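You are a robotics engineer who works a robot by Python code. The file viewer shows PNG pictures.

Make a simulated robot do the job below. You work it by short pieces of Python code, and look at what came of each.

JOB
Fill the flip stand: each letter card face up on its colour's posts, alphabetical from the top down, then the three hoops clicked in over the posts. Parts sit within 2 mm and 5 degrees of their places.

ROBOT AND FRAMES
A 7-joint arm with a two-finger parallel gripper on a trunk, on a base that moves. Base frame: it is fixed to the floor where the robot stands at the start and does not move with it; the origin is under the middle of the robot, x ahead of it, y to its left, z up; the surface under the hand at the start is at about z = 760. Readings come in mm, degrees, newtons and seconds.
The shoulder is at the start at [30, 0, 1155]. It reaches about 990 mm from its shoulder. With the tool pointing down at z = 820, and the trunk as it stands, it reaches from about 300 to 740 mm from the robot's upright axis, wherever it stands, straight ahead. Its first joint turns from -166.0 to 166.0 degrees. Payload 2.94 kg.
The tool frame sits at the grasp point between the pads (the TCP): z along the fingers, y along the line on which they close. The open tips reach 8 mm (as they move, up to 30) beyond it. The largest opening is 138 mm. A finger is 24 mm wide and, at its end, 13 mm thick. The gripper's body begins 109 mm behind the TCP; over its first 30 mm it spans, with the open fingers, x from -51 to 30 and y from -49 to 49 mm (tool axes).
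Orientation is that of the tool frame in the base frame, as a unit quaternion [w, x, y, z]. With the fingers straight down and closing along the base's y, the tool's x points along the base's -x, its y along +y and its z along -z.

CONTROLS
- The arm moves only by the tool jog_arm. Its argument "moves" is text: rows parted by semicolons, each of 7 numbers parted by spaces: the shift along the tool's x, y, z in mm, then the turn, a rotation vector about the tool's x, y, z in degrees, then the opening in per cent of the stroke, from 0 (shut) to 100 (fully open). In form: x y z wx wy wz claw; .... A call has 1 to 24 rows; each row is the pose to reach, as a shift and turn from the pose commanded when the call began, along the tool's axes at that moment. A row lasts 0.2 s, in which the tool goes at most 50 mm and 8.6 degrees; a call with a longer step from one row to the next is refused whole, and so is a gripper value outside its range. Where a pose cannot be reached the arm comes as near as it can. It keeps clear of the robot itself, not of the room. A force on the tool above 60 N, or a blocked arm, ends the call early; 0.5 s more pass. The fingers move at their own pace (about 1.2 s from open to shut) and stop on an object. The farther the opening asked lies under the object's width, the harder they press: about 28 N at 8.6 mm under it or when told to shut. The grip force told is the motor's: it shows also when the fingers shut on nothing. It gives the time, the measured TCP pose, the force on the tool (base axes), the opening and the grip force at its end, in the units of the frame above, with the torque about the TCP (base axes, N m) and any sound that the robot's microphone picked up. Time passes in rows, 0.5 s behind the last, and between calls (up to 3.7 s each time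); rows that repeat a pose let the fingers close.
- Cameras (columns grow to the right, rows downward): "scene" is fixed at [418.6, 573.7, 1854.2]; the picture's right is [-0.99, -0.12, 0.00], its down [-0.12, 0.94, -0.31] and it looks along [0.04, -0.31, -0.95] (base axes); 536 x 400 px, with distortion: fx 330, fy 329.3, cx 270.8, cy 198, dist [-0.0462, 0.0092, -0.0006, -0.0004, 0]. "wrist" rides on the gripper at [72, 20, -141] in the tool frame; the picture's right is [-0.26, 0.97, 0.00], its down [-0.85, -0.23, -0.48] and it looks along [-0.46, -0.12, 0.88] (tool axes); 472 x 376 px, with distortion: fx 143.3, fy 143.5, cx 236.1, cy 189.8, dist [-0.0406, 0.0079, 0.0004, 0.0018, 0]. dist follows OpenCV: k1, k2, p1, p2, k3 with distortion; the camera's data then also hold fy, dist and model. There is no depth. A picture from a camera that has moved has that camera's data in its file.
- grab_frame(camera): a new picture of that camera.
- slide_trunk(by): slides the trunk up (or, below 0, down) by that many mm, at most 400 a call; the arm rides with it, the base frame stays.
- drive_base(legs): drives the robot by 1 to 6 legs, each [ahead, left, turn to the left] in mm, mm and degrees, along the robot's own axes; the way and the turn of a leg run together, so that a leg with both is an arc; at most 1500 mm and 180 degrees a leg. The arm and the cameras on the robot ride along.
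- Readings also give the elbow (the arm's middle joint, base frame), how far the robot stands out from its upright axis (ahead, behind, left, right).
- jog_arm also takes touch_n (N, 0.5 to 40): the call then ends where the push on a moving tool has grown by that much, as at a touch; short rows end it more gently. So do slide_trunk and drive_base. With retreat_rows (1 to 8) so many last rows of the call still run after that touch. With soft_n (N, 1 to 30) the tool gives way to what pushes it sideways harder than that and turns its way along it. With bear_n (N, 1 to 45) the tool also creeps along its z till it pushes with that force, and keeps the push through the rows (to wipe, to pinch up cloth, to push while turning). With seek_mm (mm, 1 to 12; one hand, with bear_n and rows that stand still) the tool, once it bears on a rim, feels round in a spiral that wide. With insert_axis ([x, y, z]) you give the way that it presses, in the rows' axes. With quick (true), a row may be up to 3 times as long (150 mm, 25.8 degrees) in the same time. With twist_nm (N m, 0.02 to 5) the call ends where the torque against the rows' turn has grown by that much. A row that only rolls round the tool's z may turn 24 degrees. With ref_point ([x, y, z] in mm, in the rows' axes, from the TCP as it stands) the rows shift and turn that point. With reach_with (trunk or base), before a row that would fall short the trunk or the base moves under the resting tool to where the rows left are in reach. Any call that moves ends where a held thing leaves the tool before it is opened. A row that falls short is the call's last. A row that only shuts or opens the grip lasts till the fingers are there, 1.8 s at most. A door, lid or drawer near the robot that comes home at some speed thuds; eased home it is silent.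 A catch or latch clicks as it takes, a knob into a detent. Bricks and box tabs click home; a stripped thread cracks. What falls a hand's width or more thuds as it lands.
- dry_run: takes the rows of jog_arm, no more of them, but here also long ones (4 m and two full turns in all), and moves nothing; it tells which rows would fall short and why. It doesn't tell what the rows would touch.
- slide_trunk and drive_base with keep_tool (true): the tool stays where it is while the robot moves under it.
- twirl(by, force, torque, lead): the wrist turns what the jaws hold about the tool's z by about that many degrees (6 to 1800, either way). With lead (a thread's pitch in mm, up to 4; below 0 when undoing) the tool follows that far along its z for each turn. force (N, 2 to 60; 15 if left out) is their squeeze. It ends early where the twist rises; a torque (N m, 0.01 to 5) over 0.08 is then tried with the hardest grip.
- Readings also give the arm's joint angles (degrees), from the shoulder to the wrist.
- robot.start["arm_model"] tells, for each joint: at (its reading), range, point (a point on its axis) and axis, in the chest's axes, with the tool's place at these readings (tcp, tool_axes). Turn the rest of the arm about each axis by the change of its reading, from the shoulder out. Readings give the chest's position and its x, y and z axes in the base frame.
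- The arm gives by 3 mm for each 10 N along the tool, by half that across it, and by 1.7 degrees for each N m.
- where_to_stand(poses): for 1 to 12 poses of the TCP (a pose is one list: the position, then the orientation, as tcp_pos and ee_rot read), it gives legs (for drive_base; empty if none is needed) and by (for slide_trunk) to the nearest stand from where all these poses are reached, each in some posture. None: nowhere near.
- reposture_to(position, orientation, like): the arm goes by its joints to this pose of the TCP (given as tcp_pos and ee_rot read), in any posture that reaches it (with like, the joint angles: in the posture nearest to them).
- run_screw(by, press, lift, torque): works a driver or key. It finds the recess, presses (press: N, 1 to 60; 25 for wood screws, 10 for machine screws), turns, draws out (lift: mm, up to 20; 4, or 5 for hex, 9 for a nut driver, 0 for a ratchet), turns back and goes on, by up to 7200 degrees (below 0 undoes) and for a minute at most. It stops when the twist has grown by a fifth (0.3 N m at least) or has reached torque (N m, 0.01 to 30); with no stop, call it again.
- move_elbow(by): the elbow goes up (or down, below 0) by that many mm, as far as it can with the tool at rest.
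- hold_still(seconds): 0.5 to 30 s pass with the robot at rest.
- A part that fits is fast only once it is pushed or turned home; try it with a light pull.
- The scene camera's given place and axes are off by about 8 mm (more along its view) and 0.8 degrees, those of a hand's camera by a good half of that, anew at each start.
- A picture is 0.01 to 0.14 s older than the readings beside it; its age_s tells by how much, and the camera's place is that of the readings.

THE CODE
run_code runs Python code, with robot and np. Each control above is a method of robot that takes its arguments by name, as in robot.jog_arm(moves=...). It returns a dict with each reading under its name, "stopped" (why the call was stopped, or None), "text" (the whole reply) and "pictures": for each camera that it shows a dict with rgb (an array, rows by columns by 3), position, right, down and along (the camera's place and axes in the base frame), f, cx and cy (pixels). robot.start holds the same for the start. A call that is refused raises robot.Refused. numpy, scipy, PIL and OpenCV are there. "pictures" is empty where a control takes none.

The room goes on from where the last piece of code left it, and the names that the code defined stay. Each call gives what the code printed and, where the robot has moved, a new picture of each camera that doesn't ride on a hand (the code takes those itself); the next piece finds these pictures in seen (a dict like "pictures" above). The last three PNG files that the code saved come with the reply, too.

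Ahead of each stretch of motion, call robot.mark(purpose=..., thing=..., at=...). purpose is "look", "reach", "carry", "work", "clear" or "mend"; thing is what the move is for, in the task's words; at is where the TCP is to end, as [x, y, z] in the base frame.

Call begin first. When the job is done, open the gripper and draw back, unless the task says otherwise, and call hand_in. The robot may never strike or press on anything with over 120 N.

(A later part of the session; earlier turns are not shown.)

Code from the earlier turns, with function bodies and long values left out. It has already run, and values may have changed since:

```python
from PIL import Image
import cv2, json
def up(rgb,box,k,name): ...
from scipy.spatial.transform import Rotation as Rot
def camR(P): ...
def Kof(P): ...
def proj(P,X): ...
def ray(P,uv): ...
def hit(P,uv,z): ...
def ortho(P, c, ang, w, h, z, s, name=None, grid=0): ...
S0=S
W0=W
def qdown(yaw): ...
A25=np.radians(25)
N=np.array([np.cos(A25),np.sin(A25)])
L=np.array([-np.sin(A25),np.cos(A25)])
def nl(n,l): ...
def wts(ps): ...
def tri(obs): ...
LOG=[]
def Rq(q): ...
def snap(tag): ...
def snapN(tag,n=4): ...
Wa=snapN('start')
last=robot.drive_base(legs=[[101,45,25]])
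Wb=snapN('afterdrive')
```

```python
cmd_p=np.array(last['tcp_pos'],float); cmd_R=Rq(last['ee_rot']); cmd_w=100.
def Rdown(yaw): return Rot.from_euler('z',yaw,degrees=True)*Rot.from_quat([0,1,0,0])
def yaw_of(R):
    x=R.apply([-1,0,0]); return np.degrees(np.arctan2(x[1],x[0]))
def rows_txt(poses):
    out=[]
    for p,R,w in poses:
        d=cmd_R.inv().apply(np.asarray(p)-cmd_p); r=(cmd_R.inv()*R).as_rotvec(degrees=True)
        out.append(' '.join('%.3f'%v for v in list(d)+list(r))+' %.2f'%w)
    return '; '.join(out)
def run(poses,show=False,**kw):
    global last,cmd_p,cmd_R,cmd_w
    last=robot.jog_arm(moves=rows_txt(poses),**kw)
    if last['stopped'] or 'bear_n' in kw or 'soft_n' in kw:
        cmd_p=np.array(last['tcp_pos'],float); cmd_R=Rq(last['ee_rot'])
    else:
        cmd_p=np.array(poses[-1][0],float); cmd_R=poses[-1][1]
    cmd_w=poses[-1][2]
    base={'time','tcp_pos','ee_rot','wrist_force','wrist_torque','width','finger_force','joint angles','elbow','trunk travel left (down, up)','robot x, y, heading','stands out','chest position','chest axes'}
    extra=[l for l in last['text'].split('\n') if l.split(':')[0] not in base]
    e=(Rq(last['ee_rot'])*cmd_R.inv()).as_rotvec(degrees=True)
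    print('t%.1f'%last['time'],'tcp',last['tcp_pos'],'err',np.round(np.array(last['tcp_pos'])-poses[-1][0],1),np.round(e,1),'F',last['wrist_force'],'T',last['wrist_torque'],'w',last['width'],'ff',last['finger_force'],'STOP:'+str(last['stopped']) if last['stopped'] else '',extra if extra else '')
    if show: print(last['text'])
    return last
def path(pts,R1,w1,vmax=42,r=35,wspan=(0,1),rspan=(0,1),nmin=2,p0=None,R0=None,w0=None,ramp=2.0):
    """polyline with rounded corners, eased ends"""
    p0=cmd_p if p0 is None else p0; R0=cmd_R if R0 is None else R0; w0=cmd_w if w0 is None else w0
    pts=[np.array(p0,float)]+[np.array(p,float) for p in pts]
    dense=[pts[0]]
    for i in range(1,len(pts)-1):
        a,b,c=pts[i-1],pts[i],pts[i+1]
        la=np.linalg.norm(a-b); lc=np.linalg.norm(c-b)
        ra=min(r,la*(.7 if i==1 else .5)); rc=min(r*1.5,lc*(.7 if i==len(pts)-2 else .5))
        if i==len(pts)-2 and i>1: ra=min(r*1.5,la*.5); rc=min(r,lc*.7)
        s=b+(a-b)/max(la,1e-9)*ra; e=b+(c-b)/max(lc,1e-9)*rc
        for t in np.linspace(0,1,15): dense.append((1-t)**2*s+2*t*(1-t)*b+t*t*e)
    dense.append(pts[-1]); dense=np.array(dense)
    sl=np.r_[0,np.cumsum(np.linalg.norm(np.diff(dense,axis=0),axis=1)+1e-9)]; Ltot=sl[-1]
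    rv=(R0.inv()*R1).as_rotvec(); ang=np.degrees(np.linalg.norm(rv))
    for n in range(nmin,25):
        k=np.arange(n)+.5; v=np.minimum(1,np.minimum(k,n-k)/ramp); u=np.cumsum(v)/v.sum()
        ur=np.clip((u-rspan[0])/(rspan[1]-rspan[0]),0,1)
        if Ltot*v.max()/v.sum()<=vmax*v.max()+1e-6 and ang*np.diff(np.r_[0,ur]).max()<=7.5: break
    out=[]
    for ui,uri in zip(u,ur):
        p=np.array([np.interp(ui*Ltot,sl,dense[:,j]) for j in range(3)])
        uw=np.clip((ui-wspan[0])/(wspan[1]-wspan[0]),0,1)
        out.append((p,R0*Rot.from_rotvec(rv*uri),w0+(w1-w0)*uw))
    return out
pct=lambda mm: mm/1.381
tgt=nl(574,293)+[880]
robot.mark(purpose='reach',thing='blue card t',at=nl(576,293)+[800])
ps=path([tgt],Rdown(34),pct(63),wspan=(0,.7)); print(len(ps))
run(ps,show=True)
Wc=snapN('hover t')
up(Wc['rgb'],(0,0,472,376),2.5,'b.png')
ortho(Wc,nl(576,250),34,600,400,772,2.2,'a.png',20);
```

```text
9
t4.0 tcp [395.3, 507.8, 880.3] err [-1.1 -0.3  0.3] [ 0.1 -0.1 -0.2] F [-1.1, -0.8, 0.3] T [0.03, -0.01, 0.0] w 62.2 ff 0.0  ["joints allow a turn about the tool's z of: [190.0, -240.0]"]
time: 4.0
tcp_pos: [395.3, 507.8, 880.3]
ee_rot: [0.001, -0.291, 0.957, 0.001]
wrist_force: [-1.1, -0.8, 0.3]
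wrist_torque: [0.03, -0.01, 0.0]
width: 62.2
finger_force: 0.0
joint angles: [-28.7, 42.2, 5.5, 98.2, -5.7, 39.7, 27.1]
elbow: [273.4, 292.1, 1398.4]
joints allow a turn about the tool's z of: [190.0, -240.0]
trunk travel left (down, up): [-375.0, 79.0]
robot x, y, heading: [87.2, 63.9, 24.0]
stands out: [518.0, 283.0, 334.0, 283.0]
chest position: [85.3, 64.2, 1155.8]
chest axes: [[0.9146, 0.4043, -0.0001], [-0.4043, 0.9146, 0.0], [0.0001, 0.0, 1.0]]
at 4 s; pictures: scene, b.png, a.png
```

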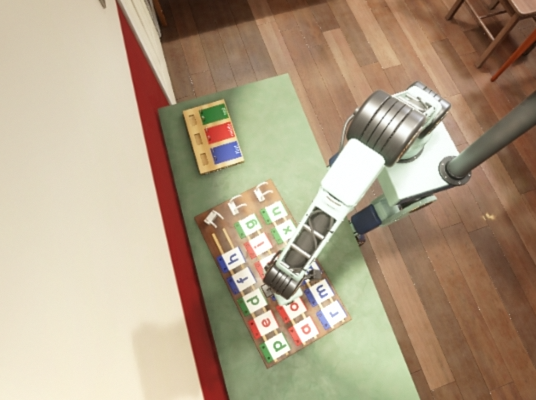

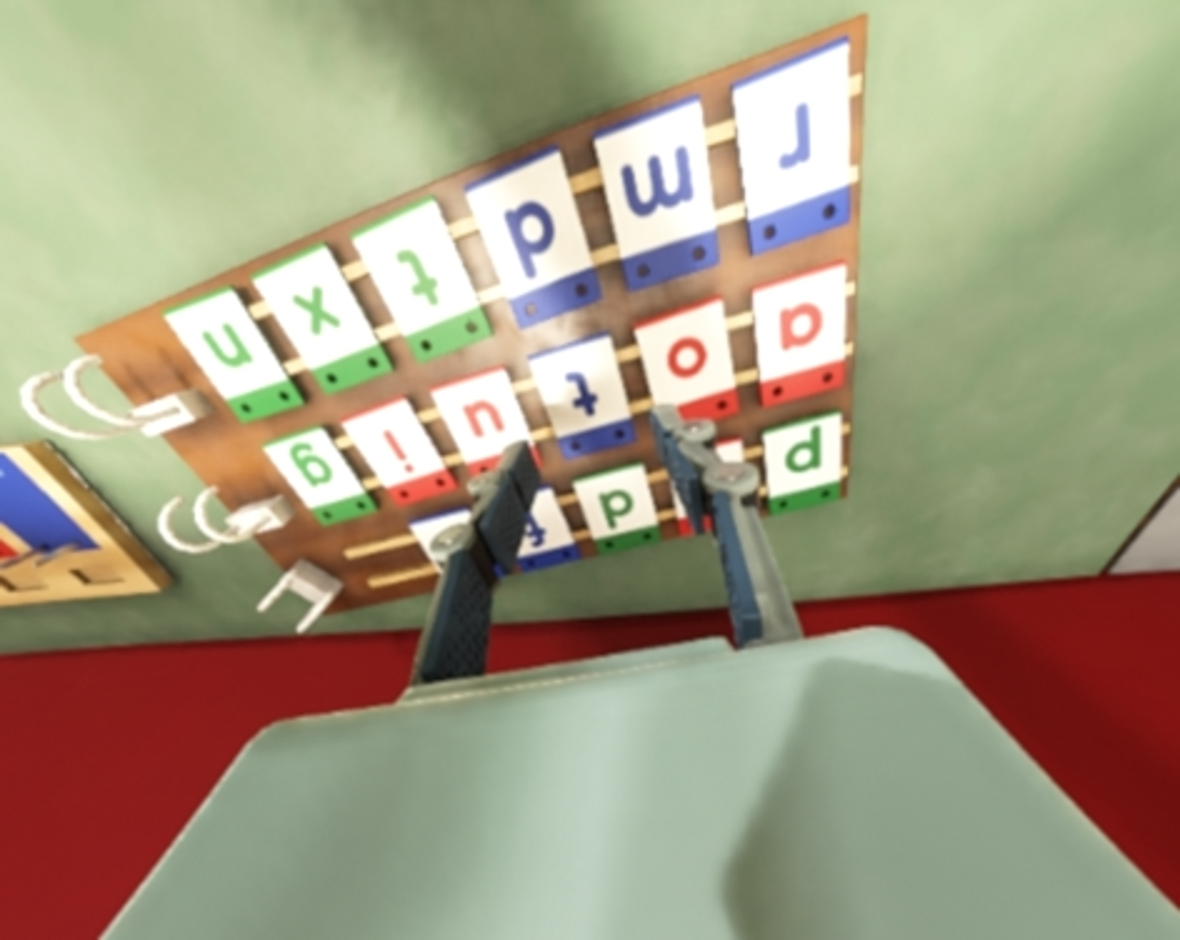

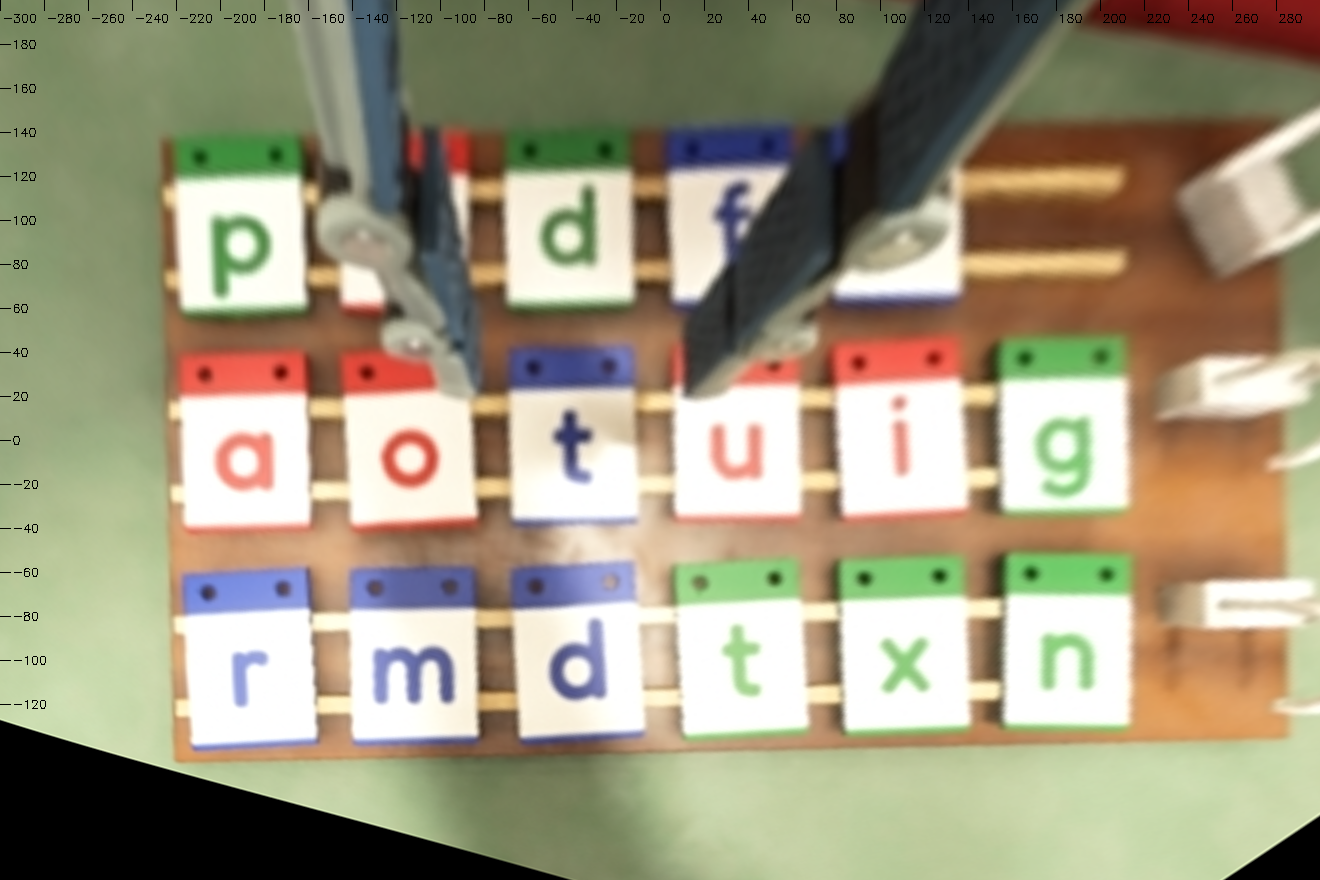

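```python
from scipy.optimize import least_squares
from scipy import ndimage as ndi
def uv_of(ang):
    a=np.radians(ang); return np.array([np.cos(a),np.sin(a)]),np.array([np.sin(a),-np.cos(a)])
U34,R34=uv_of(34); C0=np.array(nl(576,250))
cardpx={'Gp':(241,228),'Re':(405,224),'Gd':(569,220),'Bf':(732,216),'Bh':(897,214),'Ra':(245,441),'Ro':(410,438),'Bt':(573,435),'Ru':(736,432),'Ri':(900,429),'Gg':(1064,426),'Br':(251,658),'Bm':(414,655),'Bd':(578,652),'Gt':(741,648),'Gx':(905,645),'Gn':(1068,641)}
cards={k:C0+R34*(v[0]/2.2-300)+U34*(200-v[1]/2.2) for k,v in cardpx.items()}
# nominal hand-eye from readings
Rs=[];ts=[]
for P in LOG:
    Rt=Rq(P['q']); Rs.append((Rt.inv()*Rot.from_matrix(camR(P).T)).as_rotvec()); ts.append(Rt.inv().apply(P['position']-P['tcp']))
print(np.degrees(Rs),np.array(ts))
HE_R0=Rot.from_rotvec(np.mean(Rs,0)); HE_t0=np.array([72,20,-141.])
def lin(im): return (np.asarray(im,np.float32)/255.)
def orthof(P,c,ang,w,h,z,s,img=None):
    u,r=uv_of(ang); xs=(np.arange(int(w*s))+.5)/s-w/2; ys=h/2-(np.arange(int(h*s))+.5)/s
    XY=np.asarray(c[:2])+xs[None,:,None]*r+ys[:,None,None]*u
    m=proj(P,np.dstack([XY,np.full(XY.shape[:2],z)])).astype(np.float32)
    return cv2.remap(lin(P['rgb']) if img is None else img,m[...,0],m[...,1],cv2.INTER_CUBIC),m
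def subpeak(r):
    j,i=np.unravel_index(np.argmax(r),r.shape)
    if min(i,j)==0 or j==r.shape[0]-1 or i==r.shape[1]-1: return None
    dx=.5*(r[j,i-1]-r[j,i+1])/(r[j,i-1]-2*r[j,i]+r[j,i+1]); dy=.5*(r[j-1,i]-r[j+1,i])/(r[j-1,i]-2*r[j,i]+r[j+1,i])
    return i+dx,j+dy,r[j,i]
def gray(im): return im.mean(2).astype(np.float32)
ZC=772.
TPL={k:gray(orthof(Wc,c-U34*8,34,44,52,ZC,2)[0]) for k,c in cards.items()}
def match_letter(P,k,c,z,srch=10):
    im,_=orthof(P,c,34,44+2*srch,52+2*srch,z,2)
    r=cv2.matchTemplate(gray(im),TPL[k],cv2.TM_CCOEFF_NORMED); s=subpeak(r)
    if s is None: return None
    xy=c+R34*(s[0]/2-srch)-U34*(s[1]/2-srch)
    return proj(P,np.r_[xy,z]),s[2],xy-c
OBS={}
for nm,P in [('a',Wa),('b',Wb),('c',Wc),('S',S0)]:
    for k,c in cards.items():
        if k in('Re','Bf','Bh'): continue
        m=match_letter(P,k,c-U34*8,ZC,8)
        if m and m[1]>.6: OBS[nm,k]=m[0]
        print(nm,k,None if m is None else (round(float(m[1]),2),m[2]),end=' | ') if nm!='c' else 0
    print()
```

```text
[[-19.96 -25.97 102.74]
 [-20.06 -26.07 102.64]
 [-19.92 -25.96 102.7 ]] [[  73.1    19.   -139.8 ]
 [  73.62   20.03 -139.01]
 [  72.22   19.8  -139.55]]
a Gp (0.99, array([0.5 , 2.23])) | a Gd (0.98, array([0.26, 2.5 ])) | a Ra (0.98, array([0.69, 2.17])) | a Ro (0.98, array([0.51, 2.28])) | a Bt (0.89, array([-0.2 ,  1.87])) | a Ru (0.87, array([0.39, 2.35])) | a Ri (0.37, array([-3.59, -0.53])) | a Gg (0.96, array([0.13, 1.72])) | a Br (0.97, array([0.88, 1.94])) | a Bm (0.93, array([0.34, 2.12])) | a Bd (0.92, array([0.71, 1.85])) | a Gt (0.96, array([0.1 , 1.83])) | a Gx (0.96, array([0.12, 1.65])) | a Gn (0.97, array([0.12, 1.39])) | 
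b Gp (0.53, array([-0.27, -0.57])) | b Gd (0.97, array([-0.02,  0.95])) | b Ra (0.98, array([0.93, 0.15])) | b Ro (0.97, array([0.4 , 0.95])) | b Bt (0.87, array([-0.22,  0.26])) | b Ru (0.86, array([0.72, 1.52])) | b Ri (0.94, array([-0.09,  1.26])) | b Gg (0.95, array([0.16, 1.19])) | b Br (0.97, array([1.31, 0.45])) | b Bm (0.97, array([0.78, 0.82])) | b Bd (0.93, array([0.98, 0.96])) | b Gt (0.94, array([0.04, 1.1 ])) | b Gx (0.95, array([0.1 , 1.15])) | b Gn (0.97, array([0.09, 1.34])) | 

S Gp (0.99, array([1.18, 8.23])) | S Gd (0.99, array([2.3 , 7.34])) | S Ra (0.99, array([0.46, 7.53])) | S Ro (0.99, array([1.2 , 6.85])) | S Bt (0.9, array([1.17, 5.8 ])) | S Ru (0.86, array([2.55, 5.82])) | S Ri (0.98, array([3.45, 5.38])) | S Gg (0.97, array([3.94, 4.17])) | S Br (0.97, array([-0.52,  6.55])) | S Bm (0.94, array([-0.19,  5.96])) | S Bd (0.94, array([0.96, 4.95])) | S Gt (0.97, array([1.31, 4.44])) | S Gx (0.97, array([2.29, 3.82])) | S Gn (0.96, array([3.28, 3.02])) |
at 4 s; pictures: none, as the robot has not moved
```

```python
def withpose(P,pos,Rm):
    Q=dict(P); Q['position']=np.array(pos); M=Rm.as_matrix(); Q['right'],Q['down'],Q['along']=M[:,0],M[:,1],M[:,2]; return Q
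def Rcam(P): return Rot.from_matrix(camR(P).T)
def BA(views,OBS,sig_p=.5,sig_r=.08,mode='cam'):
    keys=sorted({k for (v,k) in OBS if v in views}); vn=list(views)
    def unpack(x):
        dt=x[:3]; dr=x[3:6]; z=x[6]; V=x[7:7+6*len(vn)].reshape(-1,6); Pt=x[7+6*len(vn):].reshape(-1,2); return dt,dr,z,V,Pt
    def cams(x):
        dt,dr,z,V,Pt=unpack(x); out={}
        for i,v in enumerate(vn):
            P=views[v]
            if mode=='cam': Rt=Rcam(P)*HE_R0.inv(); p=P['position']+Rt.apply(dt)
            else: Rt=Rq(P['q']); p=P['tcp']+Rt.apply(np.array([73,19.6,-139.5])+dt)
            out[v]=withpose(P,p+V[i,:3],Rot.from_rotvec(V[i,3:],degrees=True)*Rt*Rot.from_rotvec(dr,degrees=True)*HE_R0)
        return out
    def res(x):
        dt,dr,z,V,Pt=unpack(x); C=cams(x); r=[dt/3,dr/.4,(V[:,:3]/sig_p).ravel(),(V[:,3:]/sig_r).ravel()]
        for v in vn:
            ks=[j for j,k in enumerate(keys) if (v,k) in OBS]
            r.append(((proj(C[v],np.c_[Pt[ks],np.full(len(ks),z)])-np.array([OBS[v,keys[j]] for j in ks]))/.1).ravel())
        return np.concatenate(r)
    x0=np.r_[np.zeros(6),772,np.zeros(6*len(vn)),np.array([cards[k]-U34*8 for k in keys]).ravel()]
    s=least_squares(res,x0,loss='soft_l1'); cov=np.linalg.inv(s.jac.T@s.jac); sd=np.sqrt(np.diag(cov))
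    dt,dr,z,V,Pt=unpack(s.x)
    print('cost',s.cost,len(s.fun),'dt',dt,sd[:3],'dr',dr,sd[3:6],'z',z,sd[6]); print(V)
    return cams(s.x),dict(zip(keys,Pt)),z
for mode in('cam','tcp'): Cc,Pts,zc=BA({'a':Wa,'b':Wb,'c':Wc},OBS,mode=mode)
def zoom(P,box,k,name,pts=None):
    im=cv2.resize(P['rgb'][box[1]:box[3],box[0]:box[2]],None,fx=k,fy=k,interpolation=cv2.INTER_CUBIC)
    for g in range((box[0]+9)//10*10,box[2],10):
        x=int((g-box[0]+.5)*k); cv2.line(im,(x,0),(x,8),(0,0,0),1); cv2.putText(im,str(g),(x-12,20),0,.4,(0,0,0),1)
    for g in range((box[1]+9)//10*10,box[3],10):
        y=int((g-box[1]+.5)*k); cv2.line(im,(0,y),(8,y),(0,0,0),1); cv2.putText(im,str(g),(10,y+4),0,.4,(0,0,0),1)
    if pts is not None:
        for p in np.asarray(pts).reshape(-1,2):
            cv2.circle(im,(int(round(((p[0]-box[0]+.5)*k-.5)*16)),int(round(((p[1]-box[1]+.5)*k-.5)*16))),28,(255,0,255),-1,cv2.LINE_AA,4)
    if name: Image.fromarray(im).save(name)
    return im
def tool2px(P,X): return proj(P,P['tcp']+Rq(P['q']).apply(X))
zoom(Wc,(170,140,310,240),9,'a.png',tool2px(Wc,[[sx*12,sy*31.1,z] for sx in(1,-1) for sy in(1,-1) for z in(0,27)]))
zoom(Wb,(140,140,340,240),7,'b.png',tool2px(Wb,[[sx*12,sy*69,z] for sx in(1,-1) for sy in(1,-1) for z in(0,8)]));
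```

```text
cost 9.123597292630537 104 dt [ 1.76  1.87 -0.02] [2.1  2.62 3.  ] dr [0.25 0.13 0.07] [0.09 0.14 0.31] z 774.5375363104483 3.2238795144157617
[[ 0.06  0.06 -0.05 -0.06  0.    0.03]
 [-0.05  0.09  0.16  0.02  0.02 -0.01]
 [-0.01 -0.16 -0.11  0.01 -0.   -0.02]]
cost 8.38632822688346 104 dt [ 0.12  1.2  -0.02] [1.9  2.43 3.  ] dr [0.22 0.21 0.03] [0.09 0.14 0.3 ] z 774.6268800233636 3.2039813682541674
[[ 0.05 -0.03  0.05 -0.05  0.01 -0.  ]
 [-0.03  0.17 -0.01  0.03  0.01  0.03]
 [-0.02 -0.14 -0.03 -0.    0.   -0.03]]
at 4 s; pictures: a.png, b.png
```

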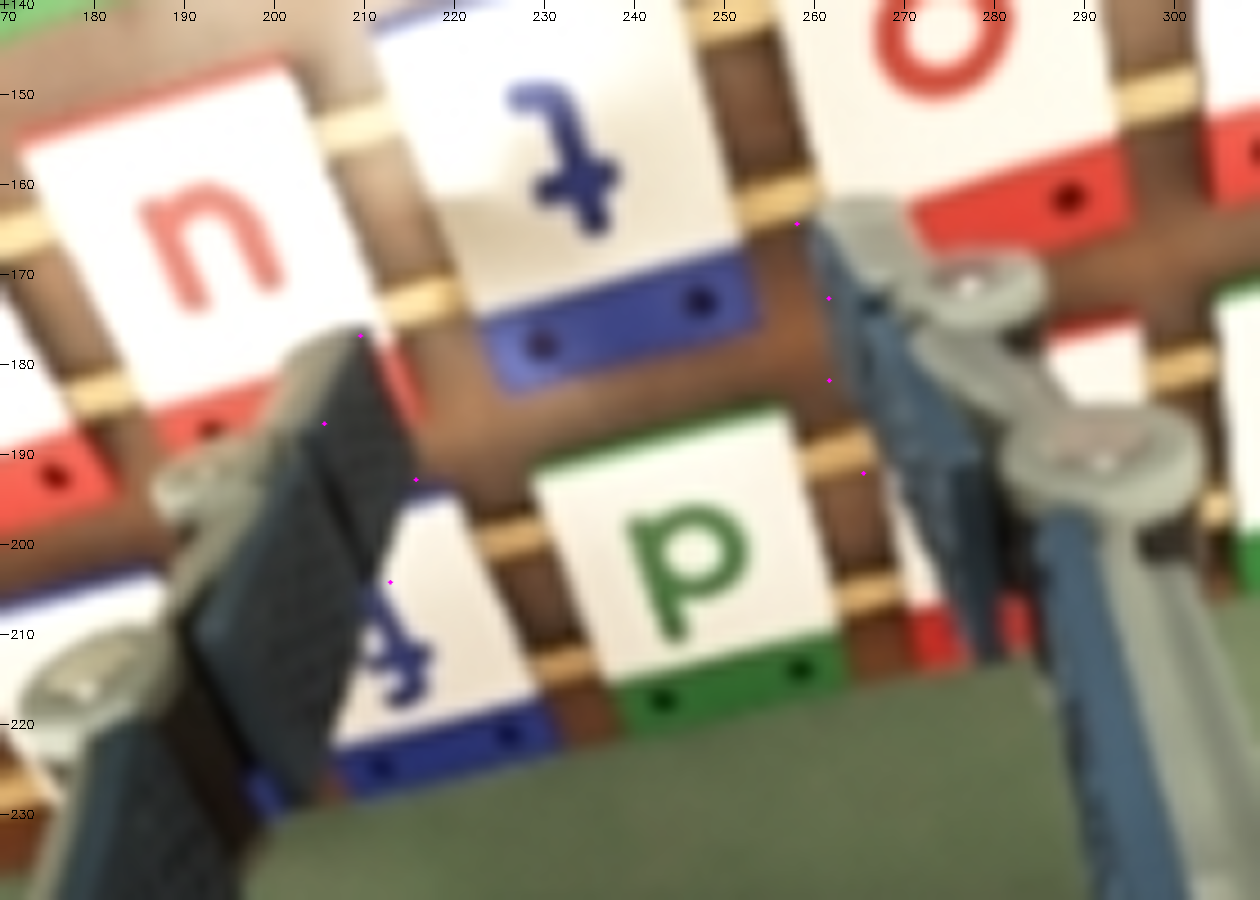

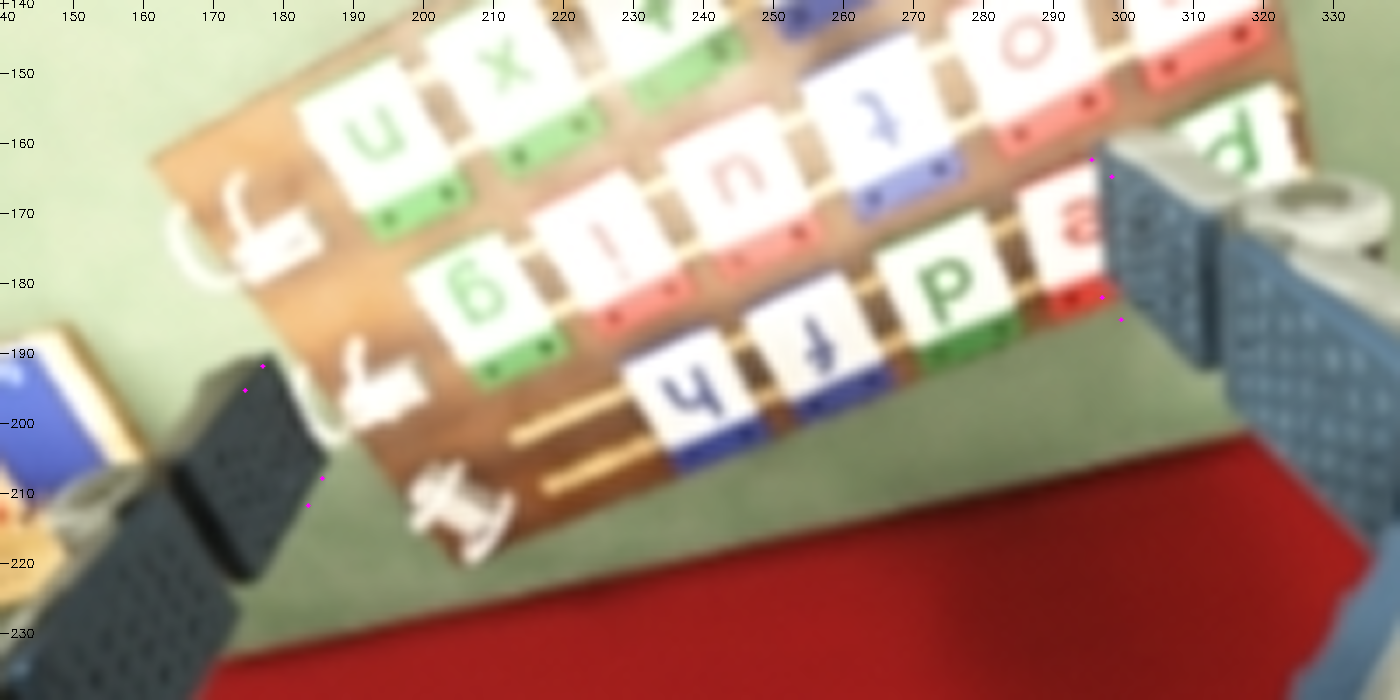

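```python
HE_R=Rot.from_rotvec([.23,.18,.05],degrees=True)*HE_R0
def toolcam(t,R=None): return withpose(Wc,t,HE_R if R is None else R)
fo=[(138.1,1,-1,(178.3,190)),(138.1,-1,-1,(186.6,205.3)),(138.1,1,1,(296.2,161.5)),(138.1,-1,1,(297.2,179.5)),(62.2,1,-1,(210.3,175.8)),(62.2,-1,-1,(216.5,191.5)),(62.2,1,1,(259.3,164))]
def res(x,fixw=False):
    C=toolcam(x[:3]); r=[]
    for w,sx,sy,uv in fo:
        r+=list(proj(C,[sx*x[3],sy*(w/2+x[5]),8 if w>100 else x[4]])-uv)
    return np.r_[np.array(r)/.3,(x[:3]-[73,19.6,-139.5])/3,x[5]/.5]
s=least_squares(res,[73,20,-140,12,27,0]); print(s.x,np.sqrt(np.diag(np.linalg.inv(s.jac.T@s.jac))),s.fun)
```

```text
[  72.04   19.52 -142.21   11.43   27.4     0.37] [0.46 0.17 0.87 0.17 0.73 0.34] [ 0.75  0.89 -0.54  0.6  -0.63 -2.11  0.84  0.24  1.09  1.59 -0.39 -0.52 -1.08 -0.31 -0.32 -0.03 -0.9   0.75]
at 4 s; pictures: none, as the robot has not moved
```

```python
HE_t=np.array([72.0,19.5,-142.2])
def fixcam(P,use='tcp'):
    if use=='tcp': p,R=P['tcp'],Rq(P['q'])
    else: p,R=P['cmd']
    return withpose(P,p+R.apply(HE_t),R*HE_R)
def edge_pos(prof,xs,sign):
    g=ndi.gaussian_filter1d(prof,2,order=1)*sign; i=int(np.argmax(g[2:-2]))+2
    # centroid of the gradient around the peak
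    th=g[i]*.4; a=i; b=i
    while a>0 and g[a-1]>th: a-=1
    while b<len(g)-1 and g[b+1]>th: b+=1
    wgt=g[a:b+1]-th; return float((xs[a:b+1]*wgt).sum()/wgt.sum()),float(g[i])
def fit_card(P,c,ang,z,side_v=(-31,-7,0,7,-25),it=3,s=4,Wd=28.5,vb=21.5,vs=-37,srch=4,ret=False):
    c=np.array(c,float)
    for _ in range(it):
        im,_m=orthof(P,c,ang,76,100,z,s); g=im.min(2)
        xs=(np.arange(76*s)+.5)/s-38; ys=50-(np.arange(100*s)+.5)/s
        Ls=[];Rs_=[];B=[];St=[]
        for v in side_v:
            pr=g[np.abs(ys-v)<2].mean(0)
            m=np.abs(xs+Wd)<srch; Ls.append((v,edge_pos(pr[m],xs[m],1)[0]))
            m=np.abs(xs-Wd)<srch; Rs_.append((v,edge_pos(pr[m],xs[m],-1)[0]))
        for u in(-22,-16,-8,0,8,16,22):
            pr=g[:,np.abs(xs-u)<3].mean(1)
            m=np.abs(ys-vb)<srch; B.append((u,edge_pos(pr[m],ys[m],1)[0]))
            m=np.abs(ys-vs)<srch; St.append((u,edge_pos(pr[m],ys[m],-1)[0]))
        Ls,Rs_,B,St=map(np.array,(Ls,Rs_,B,St))
        def rs(x): # du,dv,theta,halfw,halfl
            return np.r_[Ls[:,1]-(x[0]-x[3]-x[2]*Ls[:,0]),Rs_[:,1]-(x[0]+x[3]-x[2]*Rs_[:,0]),B[:,1]-(x[1]+vb+x[4]+x[2]*B[:,0]),St[:,1]-(x[1]+vs-x[4]+x[2]*St[:,0])]
        so=least_squares(rs,[0,0,0,Wd,0],loss='cauchy',f_scale=.2); x=so.x
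        u,r=uv_of(ang); c=c+r*x[0]+u*x[1]; ang+=np.degrees(x[2])
    return dict(c=c,ang=ang,w=2*x[3],l=vb-vs+2*x[4],mad=float(np.median(np.abs(so.fun))))
def holes(P,c,ang,z,hv=31,hu=17,s=6,ch=None,pol=-1):
    out=[]
    for sg in(-1,1):
        u,r=uv_of(ang); q=np.array([sg*hu,hv],float)
        for _ in range(4):
            im,_m=orthof(P,c+r*q[0]+u*q[1],ang,14,14,z,s)
            xs=(np.arange(14*s)+.5)/s-7; X,Y=np.meshgrid(xs,-xs); rr=np.hypot(X,Y)
            ring=(rr>5.3)&(rr<6.6); A=np.c_[np.ones(ring.sum()),X[ring],Y[ring]]
            co=np.linalg.lstsq(A,im[ring],rcond=None)[0]; bg=np.dstack([np.ones_like(X),X,Y])@co
            d=np.linalg.norm(im-bg,axis=2); d[rr>5.6]=0; wgt=np.clip(d-.35*d.max(),0,None)
            q=q+np.array([(wgt*X).sum(),(wgt*Y).sum()])/wgt.sum()
        out.append(np.r_[q,d.max(),2*np.sqrt((d>.5*d.max()).sum()/np.pi)/s])
    return np.array(out)
ZC=777.3
Pc=fixcam(Wc); CARD={}
for k,c in cards.items():
    c2=hit(Pc,proj(Wc,np.r_[c,772]),ZC)[0][:2]
    f=fit_card(Pc,c2,35,ZC); CARD[k]=f
    if k in('Re','Bf','Bh'): f['c']=c2; f['ang']=35
    print(k,f['c'],'%.1f w%.1f l%.1f mad%.2f'%(f['ang'],f['w'],f['l'],f['mad']),holes(Pc,f['c'],f['ang'],ZC).ravel())
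f=CARD['Bm']; ortho(Pc,f['c'],f['ang'],100,100,ZC,9,'a.png',10);
```

```text
Gp [390.05 678.67] 36.1 w57.0 l58.9 mad0.08 [-16.62  31.01   0.39   5.86  17.23  30.83   0.4    5.8 ]
Re [432.14 617.92] 35.0 w57.4 l56.9 mad0.80 [-16.93  31.55   0.11   8.4   15.49  32.38   0.15   9.38]
Gd [475.   558.06] 35.4 w57.3 l59.0 mad0.07 [-16.73  31.07   0.32   6.01  17.06  30.63   0.31   6.32]
Bf [517.51 498.26] 35.0 w54.3 l57.9 mad0.14 [-17.19  30.03   0.2    6.2   16.45  30.26   0.18   7.17]
Bh [559.98 437.15] 35.0 w53.8 l56.9 mad0.20 [-20.87  31.76   0.07   8.41  17.56  29.42   0.03   7.73]
Ra [310.55 622.48] 35.6 w56.7 l58.6 mad0.06 [-17.04  31.16   0.59   5.91  16.96  31.03   0.7    5.65]
Ro [353.13 562.3 ] 37.4 w56.7 l58.1 mad0.04 [-17.22  30.85   0.57   5.72  11.56  28.06   0.18   7.43]
Bt [395.4  502.34] 35.5 w56.6 l58.4 mad0.06 [-16.92  31.12   0.38   5.88  17.26  31.1    0.37   6.29]
Ru [437.89 441.83] 34.5 w56.7 l58.7 mad0.10 [-21.63  28.76   0.24   7.81  17.07  29.58   0.52   5.28]
Ri [480.45 381.32] 37.3 w57.3 l58.7 mad0.06 [-17.2   31.03   0.6    5.86  16.7   31.08   0.52   5.79]
Gg [522.88 320.9 ] 35.2 w57.9 l59.0 mad0.08 [-17.    31.08   0.54   5.97  17.48  31.16   0.41   6.25]
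Br [231.02 566.65] 37.2 w56.5 l58.5 mad0.03 [-16.94  30.79   0.72   6.22  16.68  30.83   0.65   6.46]
Bm [273.28 506.48] 35.1 w56.7 l58.1 mad0.05 [-16.91  30.93   0.46   6.85  16.89  30.94   0.34   6.78]
Bd [315.78 446.07] 37.6 w56.6 l58.0 mad0.06 [-16.76  30.97   0.4    6.52  17.73  30.94   0.23   7.06]
Gt [358.26 385.59] 37.2 w56.6 l58.6 mad0.03 [-16.74  31.07   0.47   6.75  16.71  31.02   0.85   5.61]
Gx [400.62 325.31] 36.1 w57.2 l58.7 mad0.03 [-17.03  31.13   0.81   5.62  16.93  31.01   0.82   5.52]
Gn [443.16 264.86] 33.3 w57.5 l58.8 mad0.05 [-17.03  30.99   0.75   5.59  17.16  30.86   0.66   5.65]
at 4 s; pictures: a.png
```

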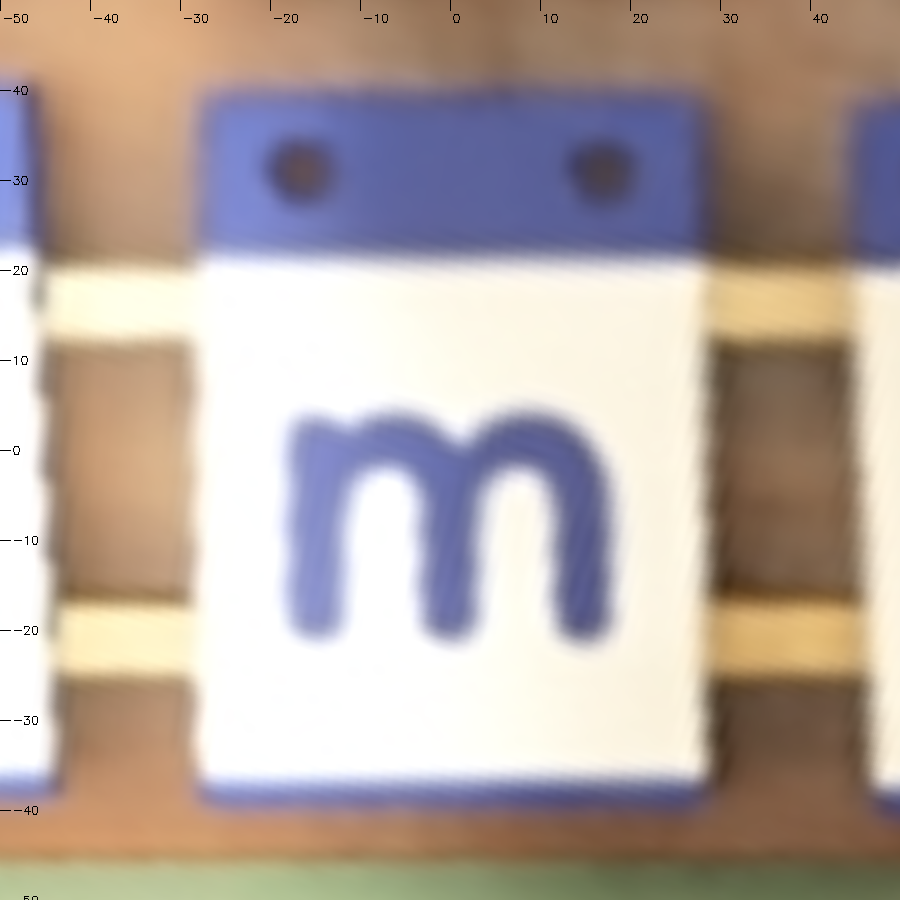

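```python
TIP=27.4; GV=-1.5
def rel_target(P,xy,z):
    # commanded point that brings the tool to xy,z of picture P's frame
    return P['cmd'][0]+np.r_[xy,z]-P['tcp']
f=CARD['Bt']; u,r=uv_of(f['ang'])
tgt=rel_target(Wc,f['c']+u*GV,ZC+TIP+15)
run(path([tgt],Rdown(f['ang']+.1),cmd_w,nmin=4))
Wd=snapN('pre t'); Pd=fixcam(Wd)
for k in ['Bt','Bd','Bm','Gt','Ra','Br','Gx','Gn','Gg','Ri']:
    f=fit_card(Pd,CARD[k]['c'],CARD[k]['ang'],ZC); print(k,f['c']-CARD[k]['c'],'%.1f w%.1f l%.1f mad%.2f'%(f['ang']-CARD[k]['ang'],f['w'],f['l'],f['mad']))
up(Wd['rgb'],(0,0,472,376),2.5,'b.png')
ortho(Pd,CARD['Bt']['c'],CARD['Bt']['ang'],240,200,ZC,5,'a.png',10);
```

```text
t5.2 tcp [395.3, 502.8, 819.9] err [0.  1.  0.5] [ 0.1  0.  -0.2] F [-0.2, 0.0, 0.5] T [-0.02, 0.01, 0.01] w 62.2 ff 0.0  ["joints allow a turn about the tool's z of: [200.0, -240.0]"]
Bt [1.46 1.41] -0.0 w56.4 l58.2 mad0.04
Bd [1.44 1.69] -0.1 w56.2 l57.6 mad0.04
Bm [1.56 1.44] -0.1 w56.3 l57.6 mad0.05
Gt [1.31 1.93] 0.1 w56.6 l57.7 mad0.03
Ra [1.4  1.46] 0.1 w56.4 l58.4 mad0.05
code11:13: RuntimeWarning: invalid value encountered in scalar divide
  wgt=g[a:b+1]-th; return float((xs[a:b+1]*wgt).sum()/wgt.sum()),float(g[i])
Traceback (most recent call last):
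  File "code12", line 11, in <module>
    f=fit_card(Pd,CARD[k]['c'],CARD[k]['ang'],ZC); print(k,f['c']-CARD[k]['c'],'%.1f w%.1f l%.1f mad%.2f'%(f['ang']-CARD[k]['ang'],f['w'],f['l'],f['mad']))
  File "code11", line 31, in fit_card
    so=least_squares(rs,[0,0,0,Wd,0],loss='cauchy',f_scale=.2); x=so.x
ValueError: Residuals are not finite in the initial point.
at 5 s; pictures: scene
```

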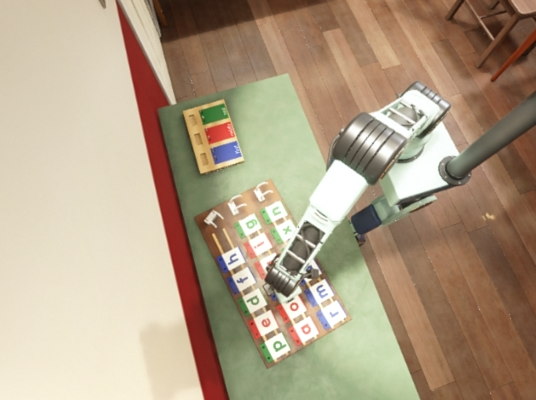

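```python
_ep=edge_pos
def edge_pos(prof,xs,sign):
    g=ndi.gaussian_filter1d(prof,2,order=1)*sign; i=int(np.argmax(g[2:-2]))+2
    if g[i]<=1e-5: return float(xs[0]),0.
    th=g[i]*.4; a=i; b=i
    while a>0 and g[a-1]>th: a-=1
    while b<len(g)-1 and g[b+1]>th: b+=1
    wgt=g[a:b+1]-th; return float((xs[a:b+1]*wgt).sum()/wgt.sum()),float(g[i])
def card_px(P,k,z,c=None,ang=None):
    f=fit_card(P,CARD[k]['c'] if c is None else c,CARD[k]['ang'] if ang is None else ang,z); u,r=uv_of(f['ang'])
    return proj(P,np.r_[f['c']-u*7.75,z]),f
Pc=fixcam(Wc,'cmd'); Pd=fixcam(Wd,'cmd')
ks=['Bt','Bd','Bm','Gt','Ra','Gx','Gn','Gg','Ri','Gp','Gd']
for k in ks:
    a,fa=card_px(Pc,k,ZC); b,fb=card_px(Pd,k,ZC); print(k,fb['c']-fa['c'],round(fb['mad'],2),round(fb['w'],1),round(fb['l'],1),*tri([(Pc,a),(Pd,b)]))
up(Wd['rgb'],(0,0,472,376),2.5,'b.png')
ortho(Pd,CARD['Bt']['c'],CARD['Bt']['ang'],240,200,ZC,5,'a.png',10);
```

```text
Bt [0.39 0.22] 0.04 56.3 58.0 [388.98 497.63 781.26] [0.0, 0.0]
Bd [0.5  0.61] 0.03 56.1 57.4 [308.18 433.97 735.65] [0.1, 0.1]
Bm [0.75 0.2 ] 0.04 56.0 57.4 [267.3  502.19 773.6 ] [0.3, 0.3]
Gt [0.3  0.96] 0.03 56.6 57.6 [354.56 377.88 769.99] [0.3, 0.3]
Ra [ 0.46 -0.05] 0.06 56.1 58.1 [305.1  617.79 776.84] [0.2, 0.2]
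Gx [0.32 1.19] 0.02 57.1 58.3 [397.48 318.17 773.15] [0.4, 0.4]
Gn [0.18 1.43] 0.06 57.5 58.5 [440.45 257.7  773.86] [0.5, 0.5]
Gg [0.18 0.97] 0.05 58.0 58.9 [518.96 316.69 776.45] [0.5, 0.5]
Ri [0.06 0.97] 0.07 57.4 58.5 [476.36 376.94 776.27] [0.4, 0.4]
Gp [ 0.38 -0.35] 0.09 56.5 58.5 [384.48 674.12 776.54] [0.2, 0.2]
Gd [0.16 0.28] 0.12 56.9 58.6 [468.41 553.42 778.56] [0.1, 0.1]
at 5 s; pictures: b.png, a.png
```

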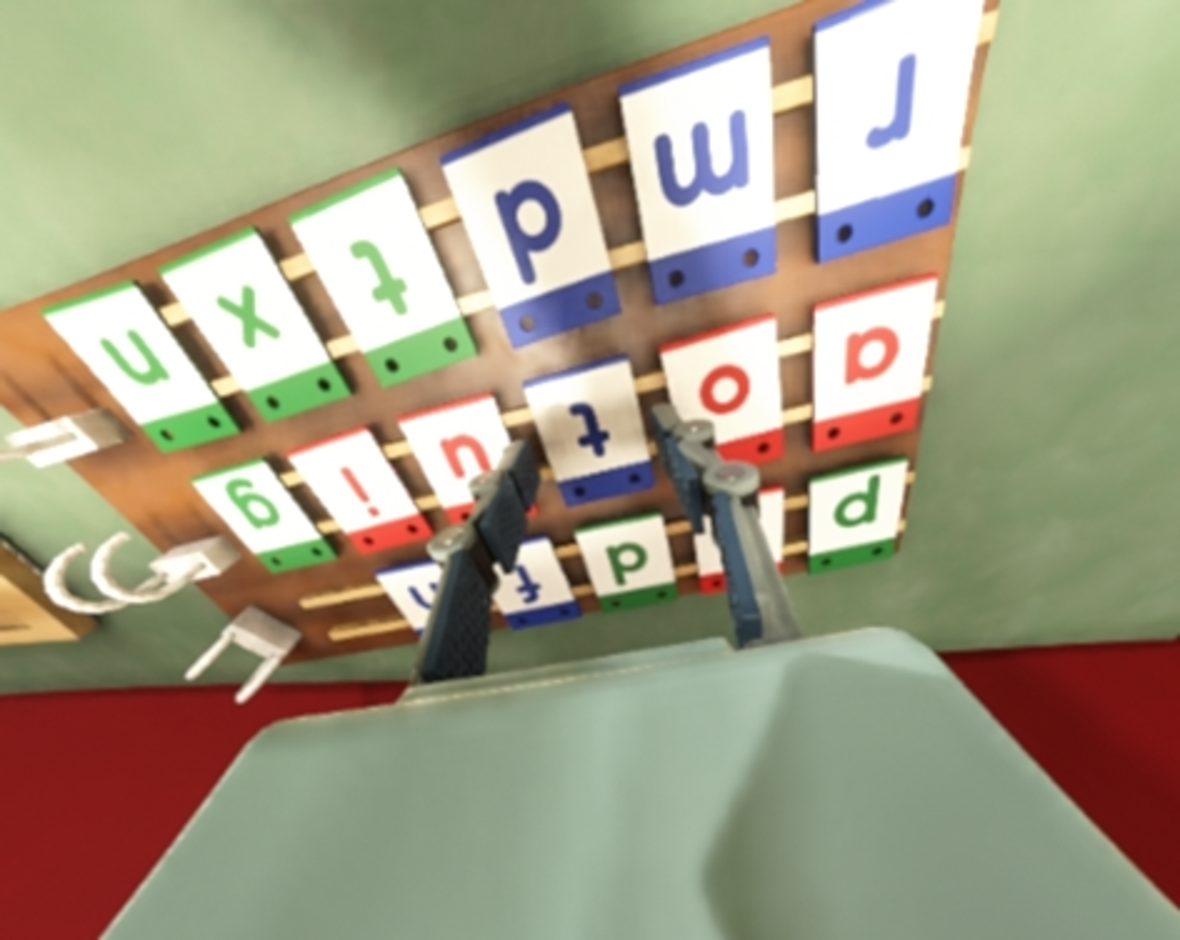

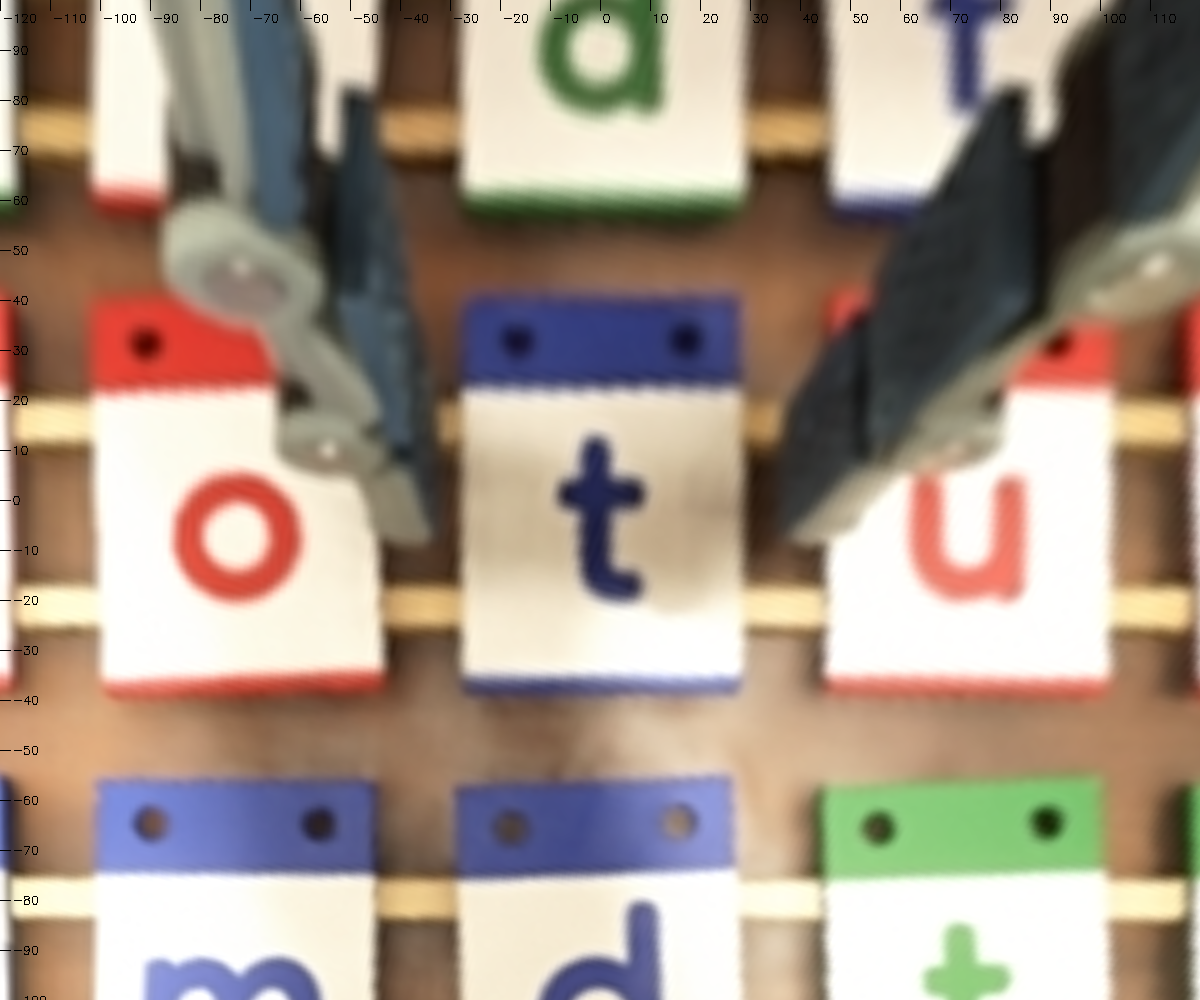

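```python
ZC=776.4
f=fit_card(Pd,CARD['Bt']['c'],CARD['Bt']['ang'],ZC); u,r=uv_of(f['ang']); print(f,cmd_p)
ZG=799.7
tgt=np.r_[f['c']+u*GV,ZG]; Rg=Rdown(f['ang'])
ps=path([tgt],Rg,cmd_w,nmin=3)
ps+=[(tgt,Rg,cmd_w),(tgt,Rg,pct(49))]
run(ps)
We=snapN('grip t'); Pe=fixcam(We,'cmd')
print(fit_card(Pe,f['c'],f['ang'],ZC,side_v=(-33,-29,-25,-20,-16)))
zoom(We,(180,130,300,230),10,'a.png');
```

```text
{'c': array([397.01, 502.72]), 'ang': np.float64(35.62986076279597), 'w': np.float64(56.55001898349316), 'l': np.float64(58.28197891962285), 'mad': 0.04713548096026443} [395.28 501.8  819.4 ]
t6.7 tcp [396.9, 503.2, 800.2] err [1.1 1.4 0.5] [0.1 0.1 0.3] F [0.2, 0.7, -0.4] T [0.04, 0.01, 0.0] w 56.1 ff 17.7  ['mean force: [-0.13, -0.09, -0.17]', "joints allow a turn about the tool's z of: [200.0, -240.0]"]
{'c': array([396.01, 502.04]), 'ang': np.float64(35.610205895122135), 'w': np.float64(56.18830728910996), 'l': np.float64(58.14855778317625), 'mad': 0.060785228730916074}
at 7 s; pictures: scene, a.png
```

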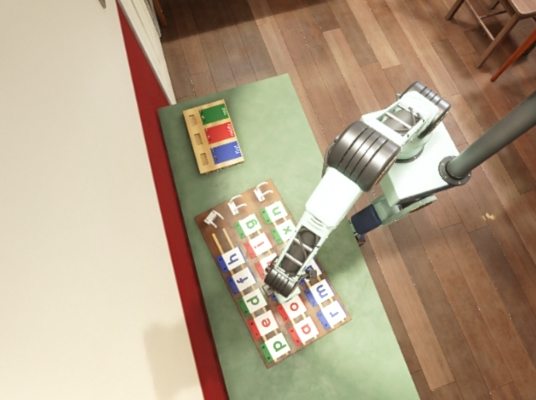

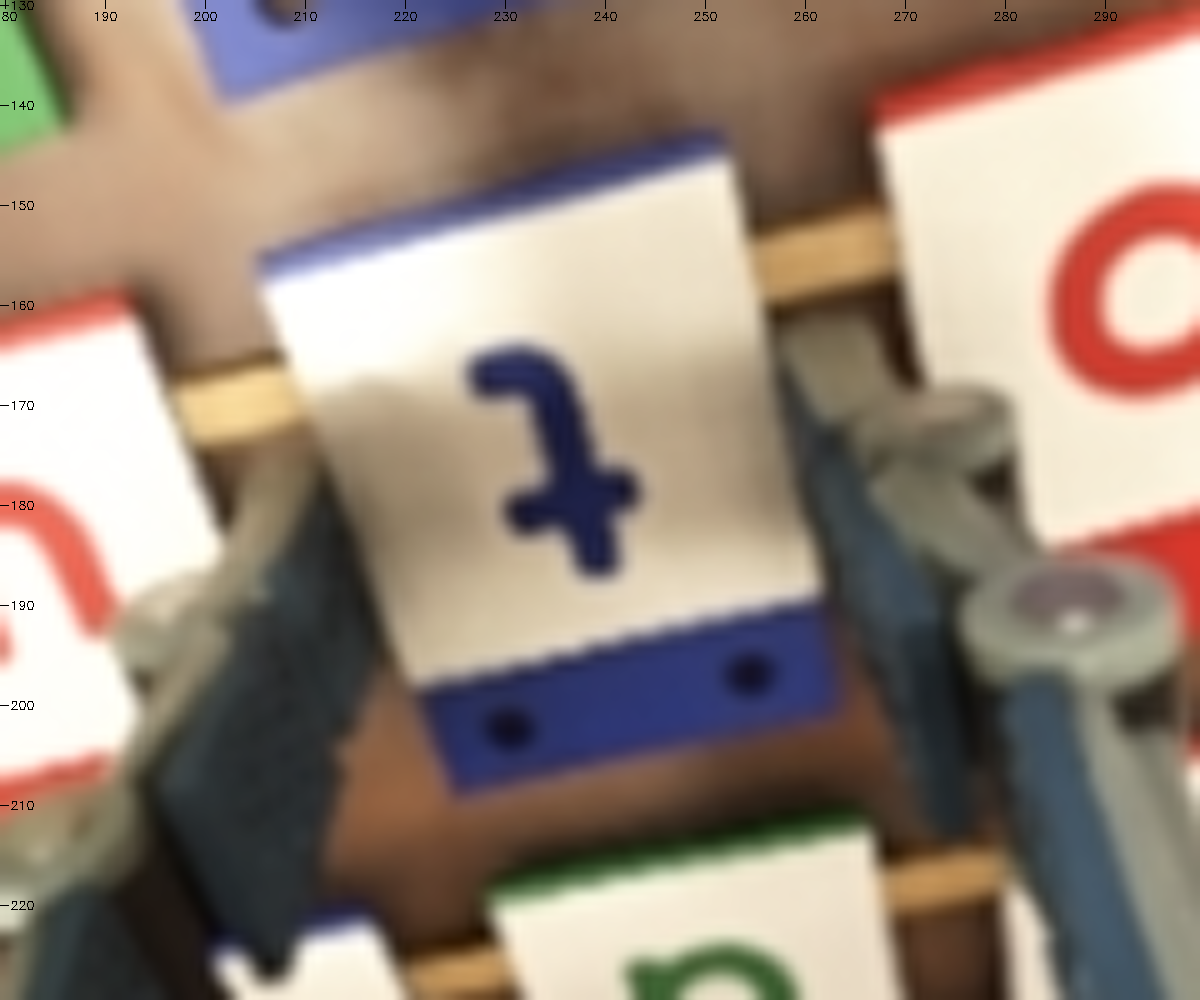

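```python
def card_feats(P,k,z):
    f=fit_card(P,CARD[k]['c'],CARD[k]['ang'],z); return f
Pc=fixcam(Wc,'cmd')
for k in CARD:
    if k in('Re','Bf','Bh'): CARD[k]['c']=CARD[k]['c']+np.array([1.3,.6]); continue
    CARD[k]=fit_card(Pc,CARD[k]['c']+[1.1,.3],CARD[k]['ang'],ZC)
def pnp(P,ks,z=None):
    z=ZC if z is None else z
    X=[];uv=[]
    for k in ks:
        f=fit_card(P,CARD[k]['c'],CARD[k]['ang'],z)
        if f['mad']>.15: continue
        u,r=uv_of(f['ang']); u0,r0=uv_of(CARD[k]['ang'])
        uv.append(proj(P,np.r_[f['c']-u*7.75,z])); X.append(np.r_[CARD[k]['c']-u0*7.75,z])
    X=np.array(X);uv=np.array(uv); p,R=P['cmd']
    def rs(x):
        R2=Rot.from_rotvec(x[3:],degrees=True)*R
        return np.r_[((proj(withpose(P,p+x[:3]+R2.apply(HE_t),R2*HE_R),X)-uv)/.1).ravel(),x[3:]/.3]
    s=least_squares(rs,np.zeros(6),loss='soft_l1'); sd=np.sqrt(np.diag(np.linalg.inv(s.jac.T@s.jac)))
    print(P['tag'],len(X),'true-cmd',s.x,'sd',sd,'read-cmd',P['tcp']-p,(Rq(P['q'])*R.inv()).as_rotvec(degrees=True),'rms',np.std(s.fun)*.1)
    return s.x
for P in (Pc,Pd,Pe): pnp(P,['Bd','Bm','Gt','Ra','Gx','Gn','Gg','Ri','Gp','Gd'])
for P in LOG[2:]: print(P['tag'],P['position']-P['cmd'][0]-P['cmd'][1].apply([72,20,-141]),P['tcp']-P['cmd'][0],(Rcam(P)*HE_R0.inv()*P['cmd'][1].inv()).as_rotvec(degrees=True))
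```

```text
hover t 10 true-cmd [-0.  0. -0. -0. -0. -0.] sd [0.2  0.15 0.12 0.05 0.09 0.02] read-cmd [-1.09 -0.33  0.3 ] [ 0.14 -0.08 -0.17] rms 0.0001505025467415879
pre t 10 true-cmd [-0.37 -0.5   0.43 -0.05  0.13 -0.04] sd [0.09 0.08 0.09 0.04 0.07 0.02] read-cmd [0.02 1.   0.5 ] [ 0.11  0.03 -0.18] rms 0.06257191791934762
grip t 10 true-cmd [ 0.77 -0.04  0.7   0.    0.13  0.39] sd [0.07 0.06 0.07 0.03 0.06 0.02] read-cmd [1.11 1.35 0.5 ] [0.07 0.14 0.26] rms 0.06015189563018352
hover t [-1.42 -0.75 -1.3 ] [-1.09 -0.33  0.3 ] [ 0.1  -0.02 -0.18]
pre t [-1.17 -0.29 -0.9 ] [0.02 1.   0.5 ] [ 0.05  0.1  -0.28]
grip t [ 0.28 -0.66 -0.3 ] [1.11 1.35 0.5 ] [0.11 0.08 0.18]
at 7 s; pictures: none, as the robot has not moved
```

```python
robot.mark(purpose='carry',thing='blue card t to the blue posts',at=nl(627,-210)+[806])
ps=path([np.r_[cmd_p[:2],895],nl(580,-110)+[895]],Rdown(25),cmd_w,rspan=(.15,1)); print(len(ps))
run(ps)
Wf=snapN('way1'); Pf=fixcam(Wf,'cmd')
up(Wf['rgb'],(0,0,472,376),2.5,'b.png')
ortho(Pf,nl(650,-295),25,330,220,780,4,'a.png',20);
```

```text
14
t10.0 tcp [572.6, 146.1, 894.8] err [ 0.5  0.7 -0.2] [-0.2 -0.   0.3] F [0.2, 0.2, 0.5] T [-0.01, 0.04, 0.03] w 56.1 ff 17.5  ["joints allow a turn about the tool's z of: [240.0, -210.0]"]
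at 10 s; pictures: scene, b.png, a.png
```

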